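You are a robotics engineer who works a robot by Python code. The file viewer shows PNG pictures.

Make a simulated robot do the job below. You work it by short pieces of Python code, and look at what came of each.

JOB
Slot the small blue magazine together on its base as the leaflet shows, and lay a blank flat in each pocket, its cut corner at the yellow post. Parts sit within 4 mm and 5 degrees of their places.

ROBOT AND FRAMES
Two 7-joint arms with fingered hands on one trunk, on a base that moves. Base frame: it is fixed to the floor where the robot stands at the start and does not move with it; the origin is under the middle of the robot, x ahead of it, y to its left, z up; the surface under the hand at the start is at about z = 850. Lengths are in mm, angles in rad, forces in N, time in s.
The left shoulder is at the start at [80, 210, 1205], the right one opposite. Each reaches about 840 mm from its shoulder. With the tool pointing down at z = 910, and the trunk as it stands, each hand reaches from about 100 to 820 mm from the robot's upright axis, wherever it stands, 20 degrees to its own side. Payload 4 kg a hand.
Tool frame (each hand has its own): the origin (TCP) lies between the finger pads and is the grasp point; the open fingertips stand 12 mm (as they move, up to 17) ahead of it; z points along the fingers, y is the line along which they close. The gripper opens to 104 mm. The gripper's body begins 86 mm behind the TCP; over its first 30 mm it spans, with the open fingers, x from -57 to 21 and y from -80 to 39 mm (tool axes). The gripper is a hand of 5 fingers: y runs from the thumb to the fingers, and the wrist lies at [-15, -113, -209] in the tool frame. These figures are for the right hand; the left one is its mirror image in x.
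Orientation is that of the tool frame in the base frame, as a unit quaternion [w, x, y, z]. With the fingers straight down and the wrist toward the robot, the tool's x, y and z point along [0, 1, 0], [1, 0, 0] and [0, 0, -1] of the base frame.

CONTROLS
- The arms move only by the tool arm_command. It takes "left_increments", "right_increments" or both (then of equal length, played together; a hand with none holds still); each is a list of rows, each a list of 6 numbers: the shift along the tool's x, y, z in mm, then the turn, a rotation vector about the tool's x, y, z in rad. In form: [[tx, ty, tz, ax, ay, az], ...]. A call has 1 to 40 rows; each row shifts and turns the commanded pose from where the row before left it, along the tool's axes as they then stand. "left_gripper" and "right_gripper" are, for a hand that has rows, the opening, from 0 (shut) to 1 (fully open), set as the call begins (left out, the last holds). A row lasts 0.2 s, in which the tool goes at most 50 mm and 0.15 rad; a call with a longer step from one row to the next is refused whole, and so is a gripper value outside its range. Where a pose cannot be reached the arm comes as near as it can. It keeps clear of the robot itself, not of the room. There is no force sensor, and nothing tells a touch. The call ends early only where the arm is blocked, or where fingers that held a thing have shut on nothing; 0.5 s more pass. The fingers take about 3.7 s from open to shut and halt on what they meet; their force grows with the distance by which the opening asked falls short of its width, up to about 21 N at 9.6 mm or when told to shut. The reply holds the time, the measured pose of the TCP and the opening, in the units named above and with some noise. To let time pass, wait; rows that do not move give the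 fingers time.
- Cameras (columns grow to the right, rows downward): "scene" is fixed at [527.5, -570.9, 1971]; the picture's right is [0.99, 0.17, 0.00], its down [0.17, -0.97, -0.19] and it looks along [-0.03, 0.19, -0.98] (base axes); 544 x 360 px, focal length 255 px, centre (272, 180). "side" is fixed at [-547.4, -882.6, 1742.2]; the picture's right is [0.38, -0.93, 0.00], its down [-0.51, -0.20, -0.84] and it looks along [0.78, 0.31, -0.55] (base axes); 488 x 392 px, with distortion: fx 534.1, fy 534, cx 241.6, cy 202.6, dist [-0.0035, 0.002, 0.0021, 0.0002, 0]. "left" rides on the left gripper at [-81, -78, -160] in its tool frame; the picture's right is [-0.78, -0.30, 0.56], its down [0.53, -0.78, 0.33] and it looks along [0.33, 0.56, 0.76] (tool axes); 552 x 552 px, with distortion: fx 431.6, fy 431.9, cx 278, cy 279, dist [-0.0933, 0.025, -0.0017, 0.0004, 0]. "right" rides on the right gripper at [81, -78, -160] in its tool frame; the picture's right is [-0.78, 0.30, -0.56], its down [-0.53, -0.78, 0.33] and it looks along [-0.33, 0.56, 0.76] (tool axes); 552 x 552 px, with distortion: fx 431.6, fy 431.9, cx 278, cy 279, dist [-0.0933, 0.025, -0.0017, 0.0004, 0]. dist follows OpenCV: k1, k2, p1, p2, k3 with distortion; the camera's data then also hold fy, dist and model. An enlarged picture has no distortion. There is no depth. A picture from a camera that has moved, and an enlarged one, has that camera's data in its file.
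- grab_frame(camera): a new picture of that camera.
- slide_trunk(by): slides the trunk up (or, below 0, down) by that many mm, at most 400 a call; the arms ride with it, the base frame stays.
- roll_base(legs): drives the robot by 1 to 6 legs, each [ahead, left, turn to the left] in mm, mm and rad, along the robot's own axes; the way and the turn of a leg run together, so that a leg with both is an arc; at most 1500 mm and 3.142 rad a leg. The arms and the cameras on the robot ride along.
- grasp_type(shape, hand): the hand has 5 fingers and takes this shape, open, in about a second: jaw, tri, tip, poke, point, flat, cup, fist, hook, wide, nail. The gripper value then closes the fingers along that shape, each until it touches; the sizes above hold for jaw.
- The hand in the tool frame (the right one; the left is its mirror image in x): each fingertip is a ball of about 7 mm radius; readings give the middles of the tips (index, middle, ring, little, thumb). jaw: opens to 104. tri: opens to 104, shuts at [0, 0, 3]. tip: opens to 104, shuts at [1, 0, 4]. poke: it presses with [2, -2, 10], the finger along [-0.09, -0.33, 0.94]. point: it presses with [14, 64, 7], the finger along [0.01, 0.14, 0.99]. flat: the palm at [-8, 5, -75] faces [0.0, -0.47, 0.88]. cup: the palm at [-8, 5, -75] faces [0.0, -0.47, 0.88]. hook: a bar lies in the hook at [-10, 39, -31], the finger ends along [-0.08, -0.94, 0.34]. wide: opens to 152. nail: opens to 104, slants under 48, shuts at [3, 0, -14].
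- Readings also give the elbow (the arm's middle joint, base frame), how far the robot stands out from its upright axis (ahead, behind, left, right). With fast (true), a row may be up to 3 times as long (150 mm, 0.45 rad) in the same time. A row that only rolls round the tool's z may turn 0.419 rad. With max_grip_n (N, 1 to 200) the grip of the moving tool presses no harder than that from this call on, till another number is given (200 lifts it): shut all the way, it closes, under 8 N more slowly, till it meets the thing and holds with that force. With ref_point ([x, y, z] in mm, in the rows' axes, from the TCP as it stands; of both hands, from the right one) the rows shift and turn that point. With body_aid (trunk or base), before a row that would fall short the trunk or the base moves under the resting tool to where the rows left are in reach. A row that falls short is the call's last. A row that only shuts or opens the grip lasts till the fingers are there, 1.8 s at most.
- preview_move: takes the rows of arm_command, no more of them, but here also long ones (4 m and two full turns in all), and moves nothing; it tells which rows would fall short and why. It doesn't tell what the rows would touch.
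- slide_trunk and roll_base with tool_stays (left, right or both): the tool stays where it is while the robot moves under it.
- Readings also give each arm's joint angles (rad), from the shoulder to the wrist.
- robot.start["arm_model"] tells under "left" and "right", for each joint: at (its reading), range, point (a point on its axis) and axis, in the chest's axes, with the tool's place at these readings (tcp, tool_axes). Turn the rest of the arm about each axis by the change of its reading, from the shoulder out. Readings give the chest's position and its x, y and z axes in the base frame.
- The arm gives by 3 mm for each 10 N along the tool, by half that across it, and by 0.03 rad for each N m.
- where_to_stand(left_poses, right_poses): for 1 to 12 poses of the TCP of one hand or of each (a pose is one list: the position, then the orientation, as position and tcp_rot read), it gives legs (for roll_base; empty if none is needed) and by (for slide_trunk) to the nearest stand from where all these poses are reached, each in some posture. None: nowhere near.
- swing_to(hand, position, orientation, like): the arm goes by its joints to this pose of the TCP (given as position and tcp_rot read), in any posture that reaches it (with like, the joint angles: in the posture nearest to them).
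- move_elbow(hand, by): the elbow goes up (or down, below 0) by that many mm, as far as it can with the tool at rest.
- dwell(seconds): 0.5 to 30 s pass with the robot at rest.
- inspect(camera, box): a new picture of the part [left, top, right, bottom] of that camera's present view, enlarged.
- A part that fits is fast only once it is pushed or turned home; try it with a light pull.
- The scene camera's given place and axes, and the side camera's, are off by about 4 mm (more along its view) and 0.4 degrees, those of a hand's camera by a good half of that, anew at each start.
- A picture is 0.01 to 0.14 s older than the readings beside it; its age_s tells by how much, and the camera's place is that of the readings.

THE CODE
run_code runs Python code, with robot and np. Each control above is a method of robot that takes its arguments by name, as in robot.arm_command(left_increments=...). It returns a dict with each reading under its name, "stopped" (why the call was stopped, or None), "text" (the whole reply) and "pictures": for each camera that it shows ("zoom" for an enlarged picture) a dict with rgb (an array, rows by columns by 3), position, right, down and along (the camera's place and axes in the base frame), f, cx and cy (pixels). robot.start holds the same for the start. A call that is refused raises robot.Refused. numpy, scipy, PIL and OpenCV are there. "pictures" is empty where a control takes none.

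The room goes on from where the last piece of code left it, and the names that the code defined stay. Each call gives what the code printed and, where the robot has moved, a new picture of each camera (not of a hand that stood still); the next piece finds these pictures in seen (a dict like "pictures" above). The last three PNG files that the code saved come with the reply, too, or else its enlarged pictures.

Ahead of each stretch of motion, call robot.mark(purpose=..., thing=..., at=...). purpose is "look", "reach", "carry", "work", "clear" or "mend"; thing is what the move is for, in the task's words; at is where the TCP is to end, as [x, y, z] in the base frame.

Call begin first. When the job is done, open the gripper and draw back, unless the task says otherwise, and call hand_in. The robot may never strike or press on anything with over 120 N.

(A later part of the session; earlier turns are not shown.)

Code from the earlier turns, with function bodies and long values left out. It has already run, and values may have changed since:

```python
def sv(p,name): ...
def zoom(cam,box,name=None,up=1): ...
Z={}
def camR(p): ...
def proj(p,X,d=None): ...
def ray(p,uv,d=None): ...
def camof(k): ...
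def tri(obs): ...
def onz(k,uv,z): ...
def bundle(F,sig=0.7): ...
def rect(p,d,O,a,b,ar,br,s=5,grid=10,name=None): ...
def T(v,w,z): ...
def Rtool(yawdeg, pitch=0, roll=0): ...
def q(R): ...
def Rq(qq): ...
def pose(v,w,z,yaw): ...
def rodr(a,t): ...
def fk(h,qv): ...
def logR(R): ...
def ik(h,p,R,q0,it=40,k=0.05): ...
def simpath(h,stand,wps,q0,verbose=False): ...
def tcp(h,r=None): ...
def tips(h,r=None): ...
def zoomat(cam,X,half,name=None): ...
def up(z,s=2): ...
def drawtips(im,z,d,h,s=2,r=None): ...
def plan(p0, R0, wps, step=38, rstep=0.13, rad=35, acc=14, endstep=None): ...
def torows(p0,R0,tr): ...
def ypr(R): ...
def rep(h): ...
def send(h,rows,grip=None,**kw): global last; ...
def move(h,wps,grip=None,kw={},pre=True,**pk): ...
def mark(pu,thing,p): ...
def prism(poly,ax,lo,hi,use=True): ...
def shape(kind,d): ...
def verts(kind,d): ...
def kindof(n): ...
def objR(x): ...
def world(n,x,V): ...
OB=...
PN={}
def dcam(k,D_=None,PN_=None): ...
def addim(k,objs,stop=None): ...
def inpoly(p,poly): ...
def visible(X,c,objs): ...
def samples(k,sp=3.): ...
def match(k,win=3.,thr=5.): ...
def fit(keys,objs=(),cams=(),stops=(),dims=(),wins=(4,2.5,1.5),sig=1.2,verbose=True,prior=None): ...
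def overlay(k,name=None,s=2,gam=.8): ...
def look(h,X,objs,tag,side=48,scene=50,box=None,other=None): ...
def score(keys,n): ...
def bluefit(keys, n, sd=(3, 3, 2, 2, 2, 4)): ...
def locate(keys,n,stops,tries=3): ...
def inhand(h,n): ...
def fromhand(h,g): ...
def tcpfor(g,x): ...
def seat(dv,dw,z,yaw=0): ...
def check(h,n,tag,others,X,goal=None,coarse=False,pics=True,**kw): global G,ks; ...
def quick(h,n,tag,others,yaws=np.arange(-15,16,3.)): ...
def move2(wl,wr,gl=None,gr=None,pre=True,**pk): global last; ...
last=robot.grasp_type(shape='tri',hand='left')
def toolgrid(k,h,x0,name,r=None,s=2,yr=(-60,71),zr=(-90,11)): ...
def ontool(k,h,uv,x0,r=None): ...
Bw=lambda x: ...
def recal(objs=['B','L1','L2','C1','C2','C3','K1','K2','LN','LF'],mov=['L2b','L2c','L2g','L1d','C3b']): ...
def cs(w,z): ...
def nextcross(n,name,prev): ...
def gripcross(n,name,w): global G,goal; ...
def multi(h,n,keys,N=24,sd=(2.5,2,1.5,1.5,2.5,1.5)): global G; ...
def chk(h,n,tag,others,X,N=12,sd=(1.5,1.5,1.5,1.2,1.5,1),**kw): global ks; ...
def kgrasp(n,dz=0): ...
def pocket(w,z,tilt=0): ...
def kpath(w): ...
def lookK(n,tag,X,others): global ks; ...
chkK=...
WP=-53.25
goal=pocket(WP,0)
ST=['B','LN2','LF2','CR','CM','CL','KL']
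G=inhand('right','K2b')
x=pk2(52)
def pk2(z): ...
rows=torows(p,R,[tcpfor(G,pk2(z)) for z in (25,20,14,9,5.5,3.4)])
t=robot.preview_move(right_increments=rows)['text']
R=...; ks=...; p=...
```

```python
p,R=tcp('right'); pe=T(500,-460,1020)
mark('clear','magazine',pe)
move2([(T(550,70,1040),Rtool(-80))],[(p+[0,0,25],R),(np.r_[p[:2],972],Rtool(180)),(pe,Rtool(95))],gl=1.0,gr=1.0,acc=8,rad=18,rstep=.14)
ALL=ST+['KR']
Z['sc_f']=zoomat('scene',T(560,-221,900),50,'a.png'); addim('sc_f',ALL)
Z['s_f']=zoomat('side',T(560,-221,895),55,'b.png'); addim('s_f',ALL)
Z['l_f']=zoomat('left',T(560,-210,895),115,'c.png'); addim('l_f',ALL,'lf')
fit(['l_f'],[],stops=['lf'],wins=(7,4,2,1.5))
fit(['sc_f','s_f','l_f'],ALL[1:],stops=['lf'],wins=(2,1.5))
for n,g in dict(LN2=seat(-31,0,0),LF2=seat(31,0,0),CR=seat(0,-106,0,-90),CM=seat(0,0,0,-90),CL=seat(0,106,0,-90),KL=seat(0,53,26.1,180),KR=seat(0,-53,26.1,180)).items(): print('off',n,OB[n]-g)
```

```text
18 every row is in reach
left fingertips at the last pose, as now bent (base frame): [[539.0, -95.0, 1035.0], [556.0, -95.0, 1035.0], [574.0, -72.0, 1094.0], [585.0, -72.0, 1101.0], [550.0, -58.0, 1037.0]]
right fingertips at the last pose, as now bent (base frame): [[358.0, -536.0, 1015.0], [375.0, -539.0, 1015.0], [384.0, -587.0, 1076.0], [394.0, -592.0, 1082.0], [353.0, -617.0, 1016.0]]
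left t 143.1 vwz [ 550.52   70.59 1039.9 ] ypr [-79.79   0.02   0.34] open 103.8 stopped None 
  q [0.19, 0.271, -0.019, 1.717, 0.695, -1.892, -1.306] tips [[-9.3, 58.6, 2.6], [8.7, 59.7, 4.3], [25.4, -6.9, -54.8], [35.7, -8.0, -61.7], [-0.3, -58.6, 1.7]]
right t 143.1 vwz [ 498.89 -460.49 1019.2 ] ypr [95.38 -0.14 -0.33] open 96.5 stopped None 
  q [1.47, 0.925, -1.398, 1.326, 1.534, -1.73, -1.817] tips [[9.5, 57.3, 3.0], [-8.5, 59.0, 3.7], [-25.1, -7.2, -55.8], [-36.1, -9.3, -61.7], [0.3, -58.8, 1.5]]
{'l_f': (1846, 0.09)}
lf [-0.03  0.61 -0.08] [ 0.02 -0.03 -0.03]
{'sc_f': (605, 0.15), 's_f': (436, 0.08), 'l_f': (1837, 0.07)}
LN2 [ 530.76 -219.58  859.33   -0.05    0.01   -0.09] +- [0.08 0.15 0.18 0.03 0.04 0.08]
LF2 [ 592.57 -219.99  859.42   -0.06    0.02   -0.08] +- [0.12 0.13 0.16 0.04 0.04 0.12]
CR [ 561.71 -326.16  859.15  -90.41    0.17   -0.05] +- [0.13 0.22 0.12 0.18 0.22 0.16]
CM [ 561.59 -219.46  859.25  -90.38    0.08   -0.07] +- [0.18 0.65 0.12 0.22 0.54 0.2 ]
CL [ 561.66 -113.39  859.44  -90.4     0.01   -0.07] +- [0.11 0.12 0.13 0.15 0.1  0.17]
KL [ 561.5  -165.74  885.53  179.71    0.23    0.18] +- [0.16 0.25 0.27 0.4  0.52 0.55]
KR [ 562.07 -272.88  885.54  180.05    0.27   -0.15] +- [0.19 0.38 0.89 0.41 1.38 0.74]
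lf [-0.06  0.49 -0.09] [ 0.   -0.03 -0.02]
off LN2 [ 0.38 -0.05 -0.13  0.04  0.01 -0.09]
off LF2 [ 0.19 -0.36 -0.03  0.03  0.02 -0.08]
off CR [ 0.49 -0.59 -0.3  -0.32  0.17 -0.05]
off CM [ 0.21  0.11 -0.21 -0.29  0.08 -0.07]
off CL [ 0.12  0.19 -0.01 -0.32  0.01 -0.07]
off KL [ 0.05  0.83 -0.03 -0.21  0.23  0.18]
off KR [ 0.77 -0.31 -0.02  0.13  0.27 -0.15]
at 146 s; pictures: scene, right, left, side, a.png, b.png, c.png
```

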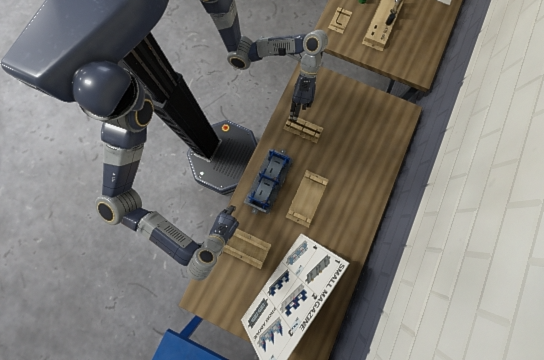

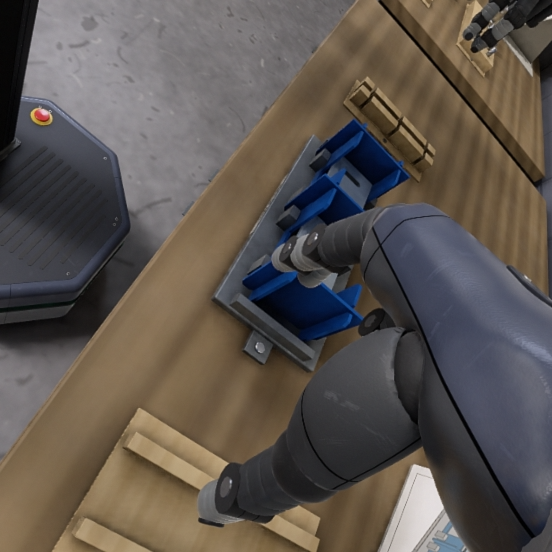

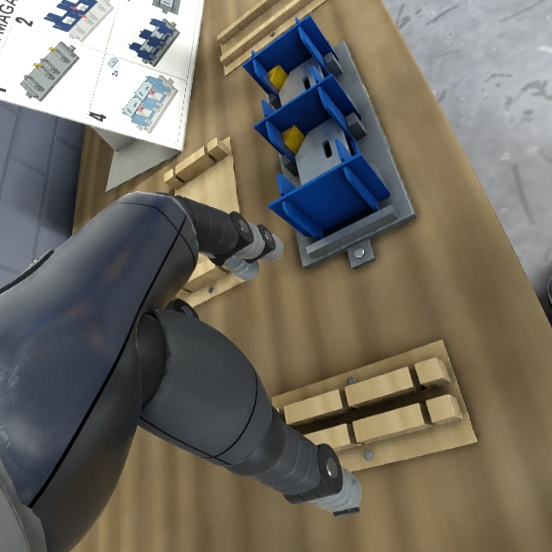

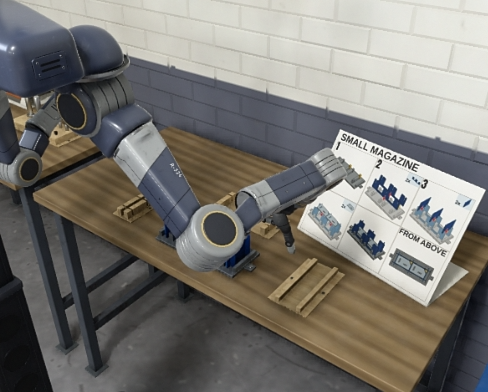

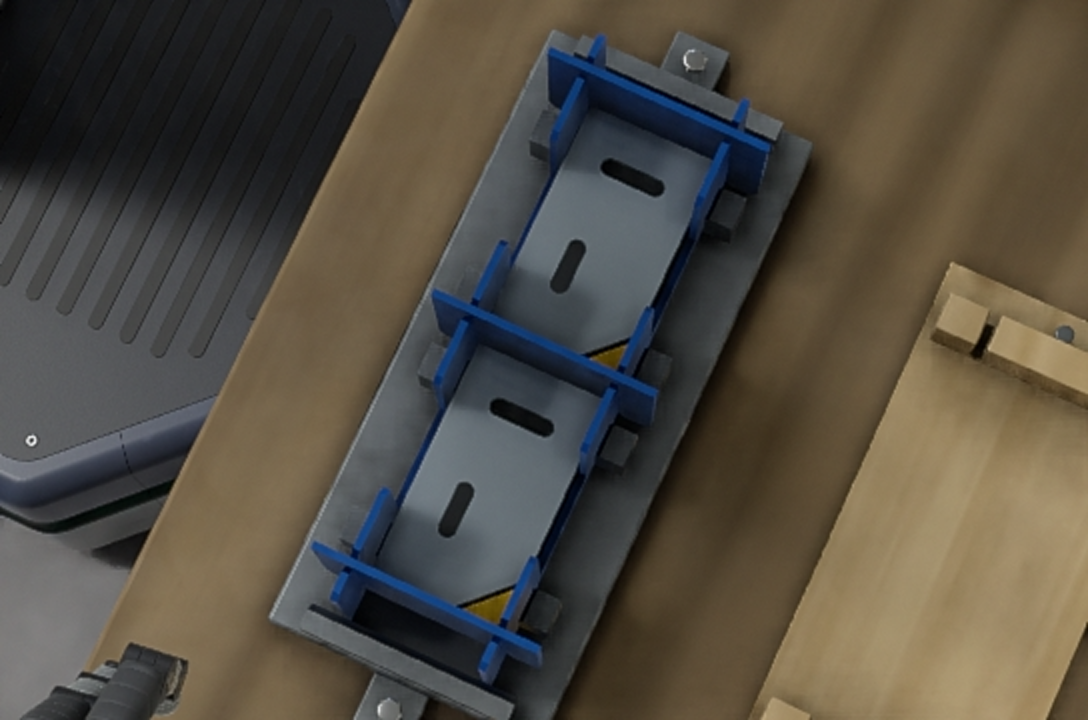

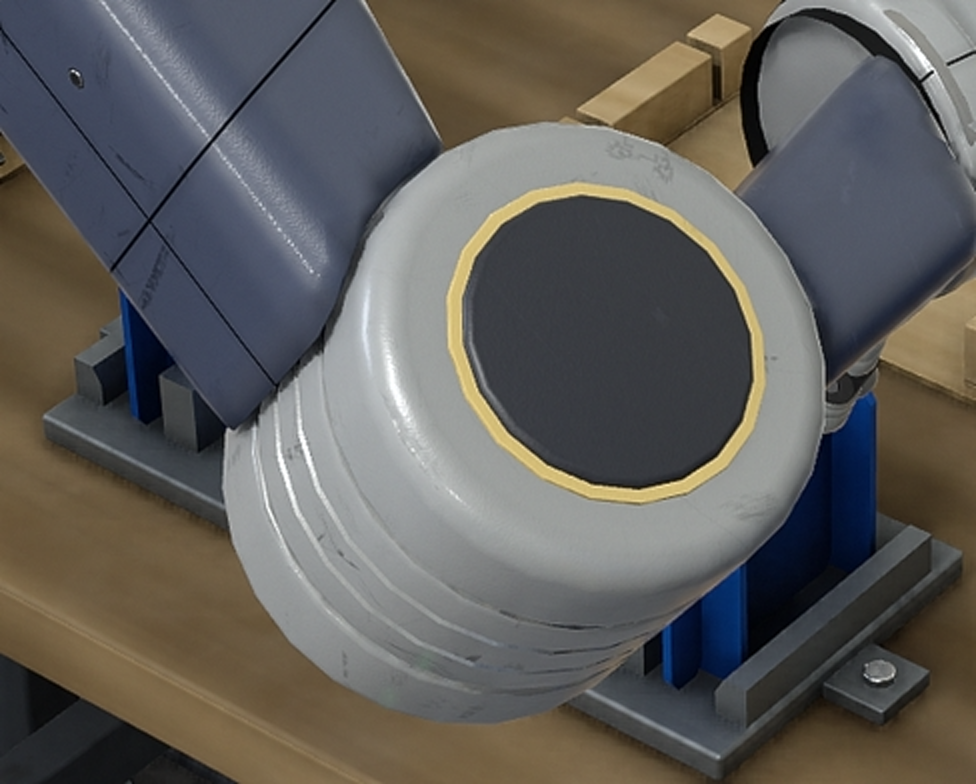

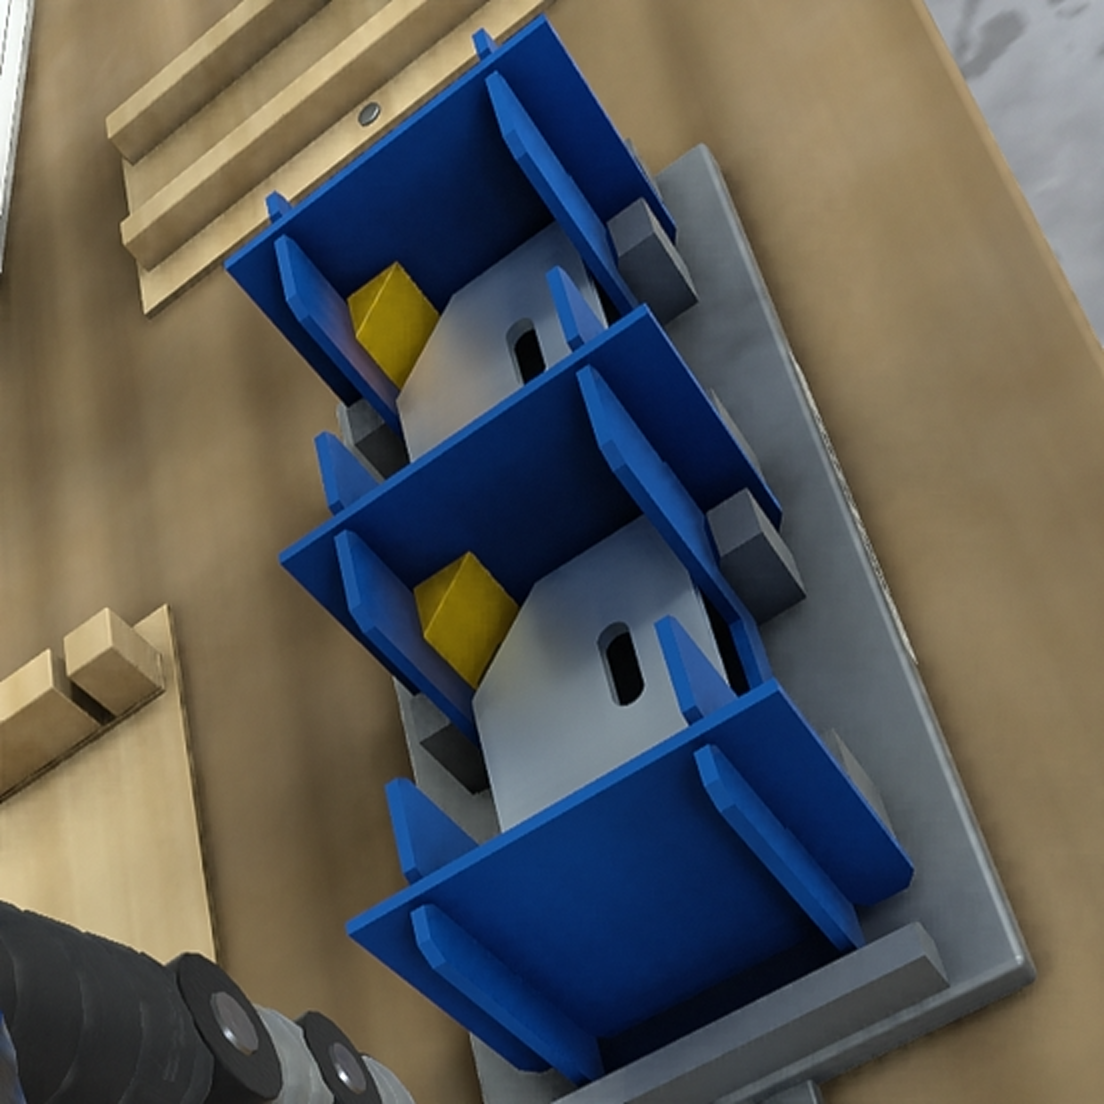

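Request:
hand_in()

```text
Handed in.
```

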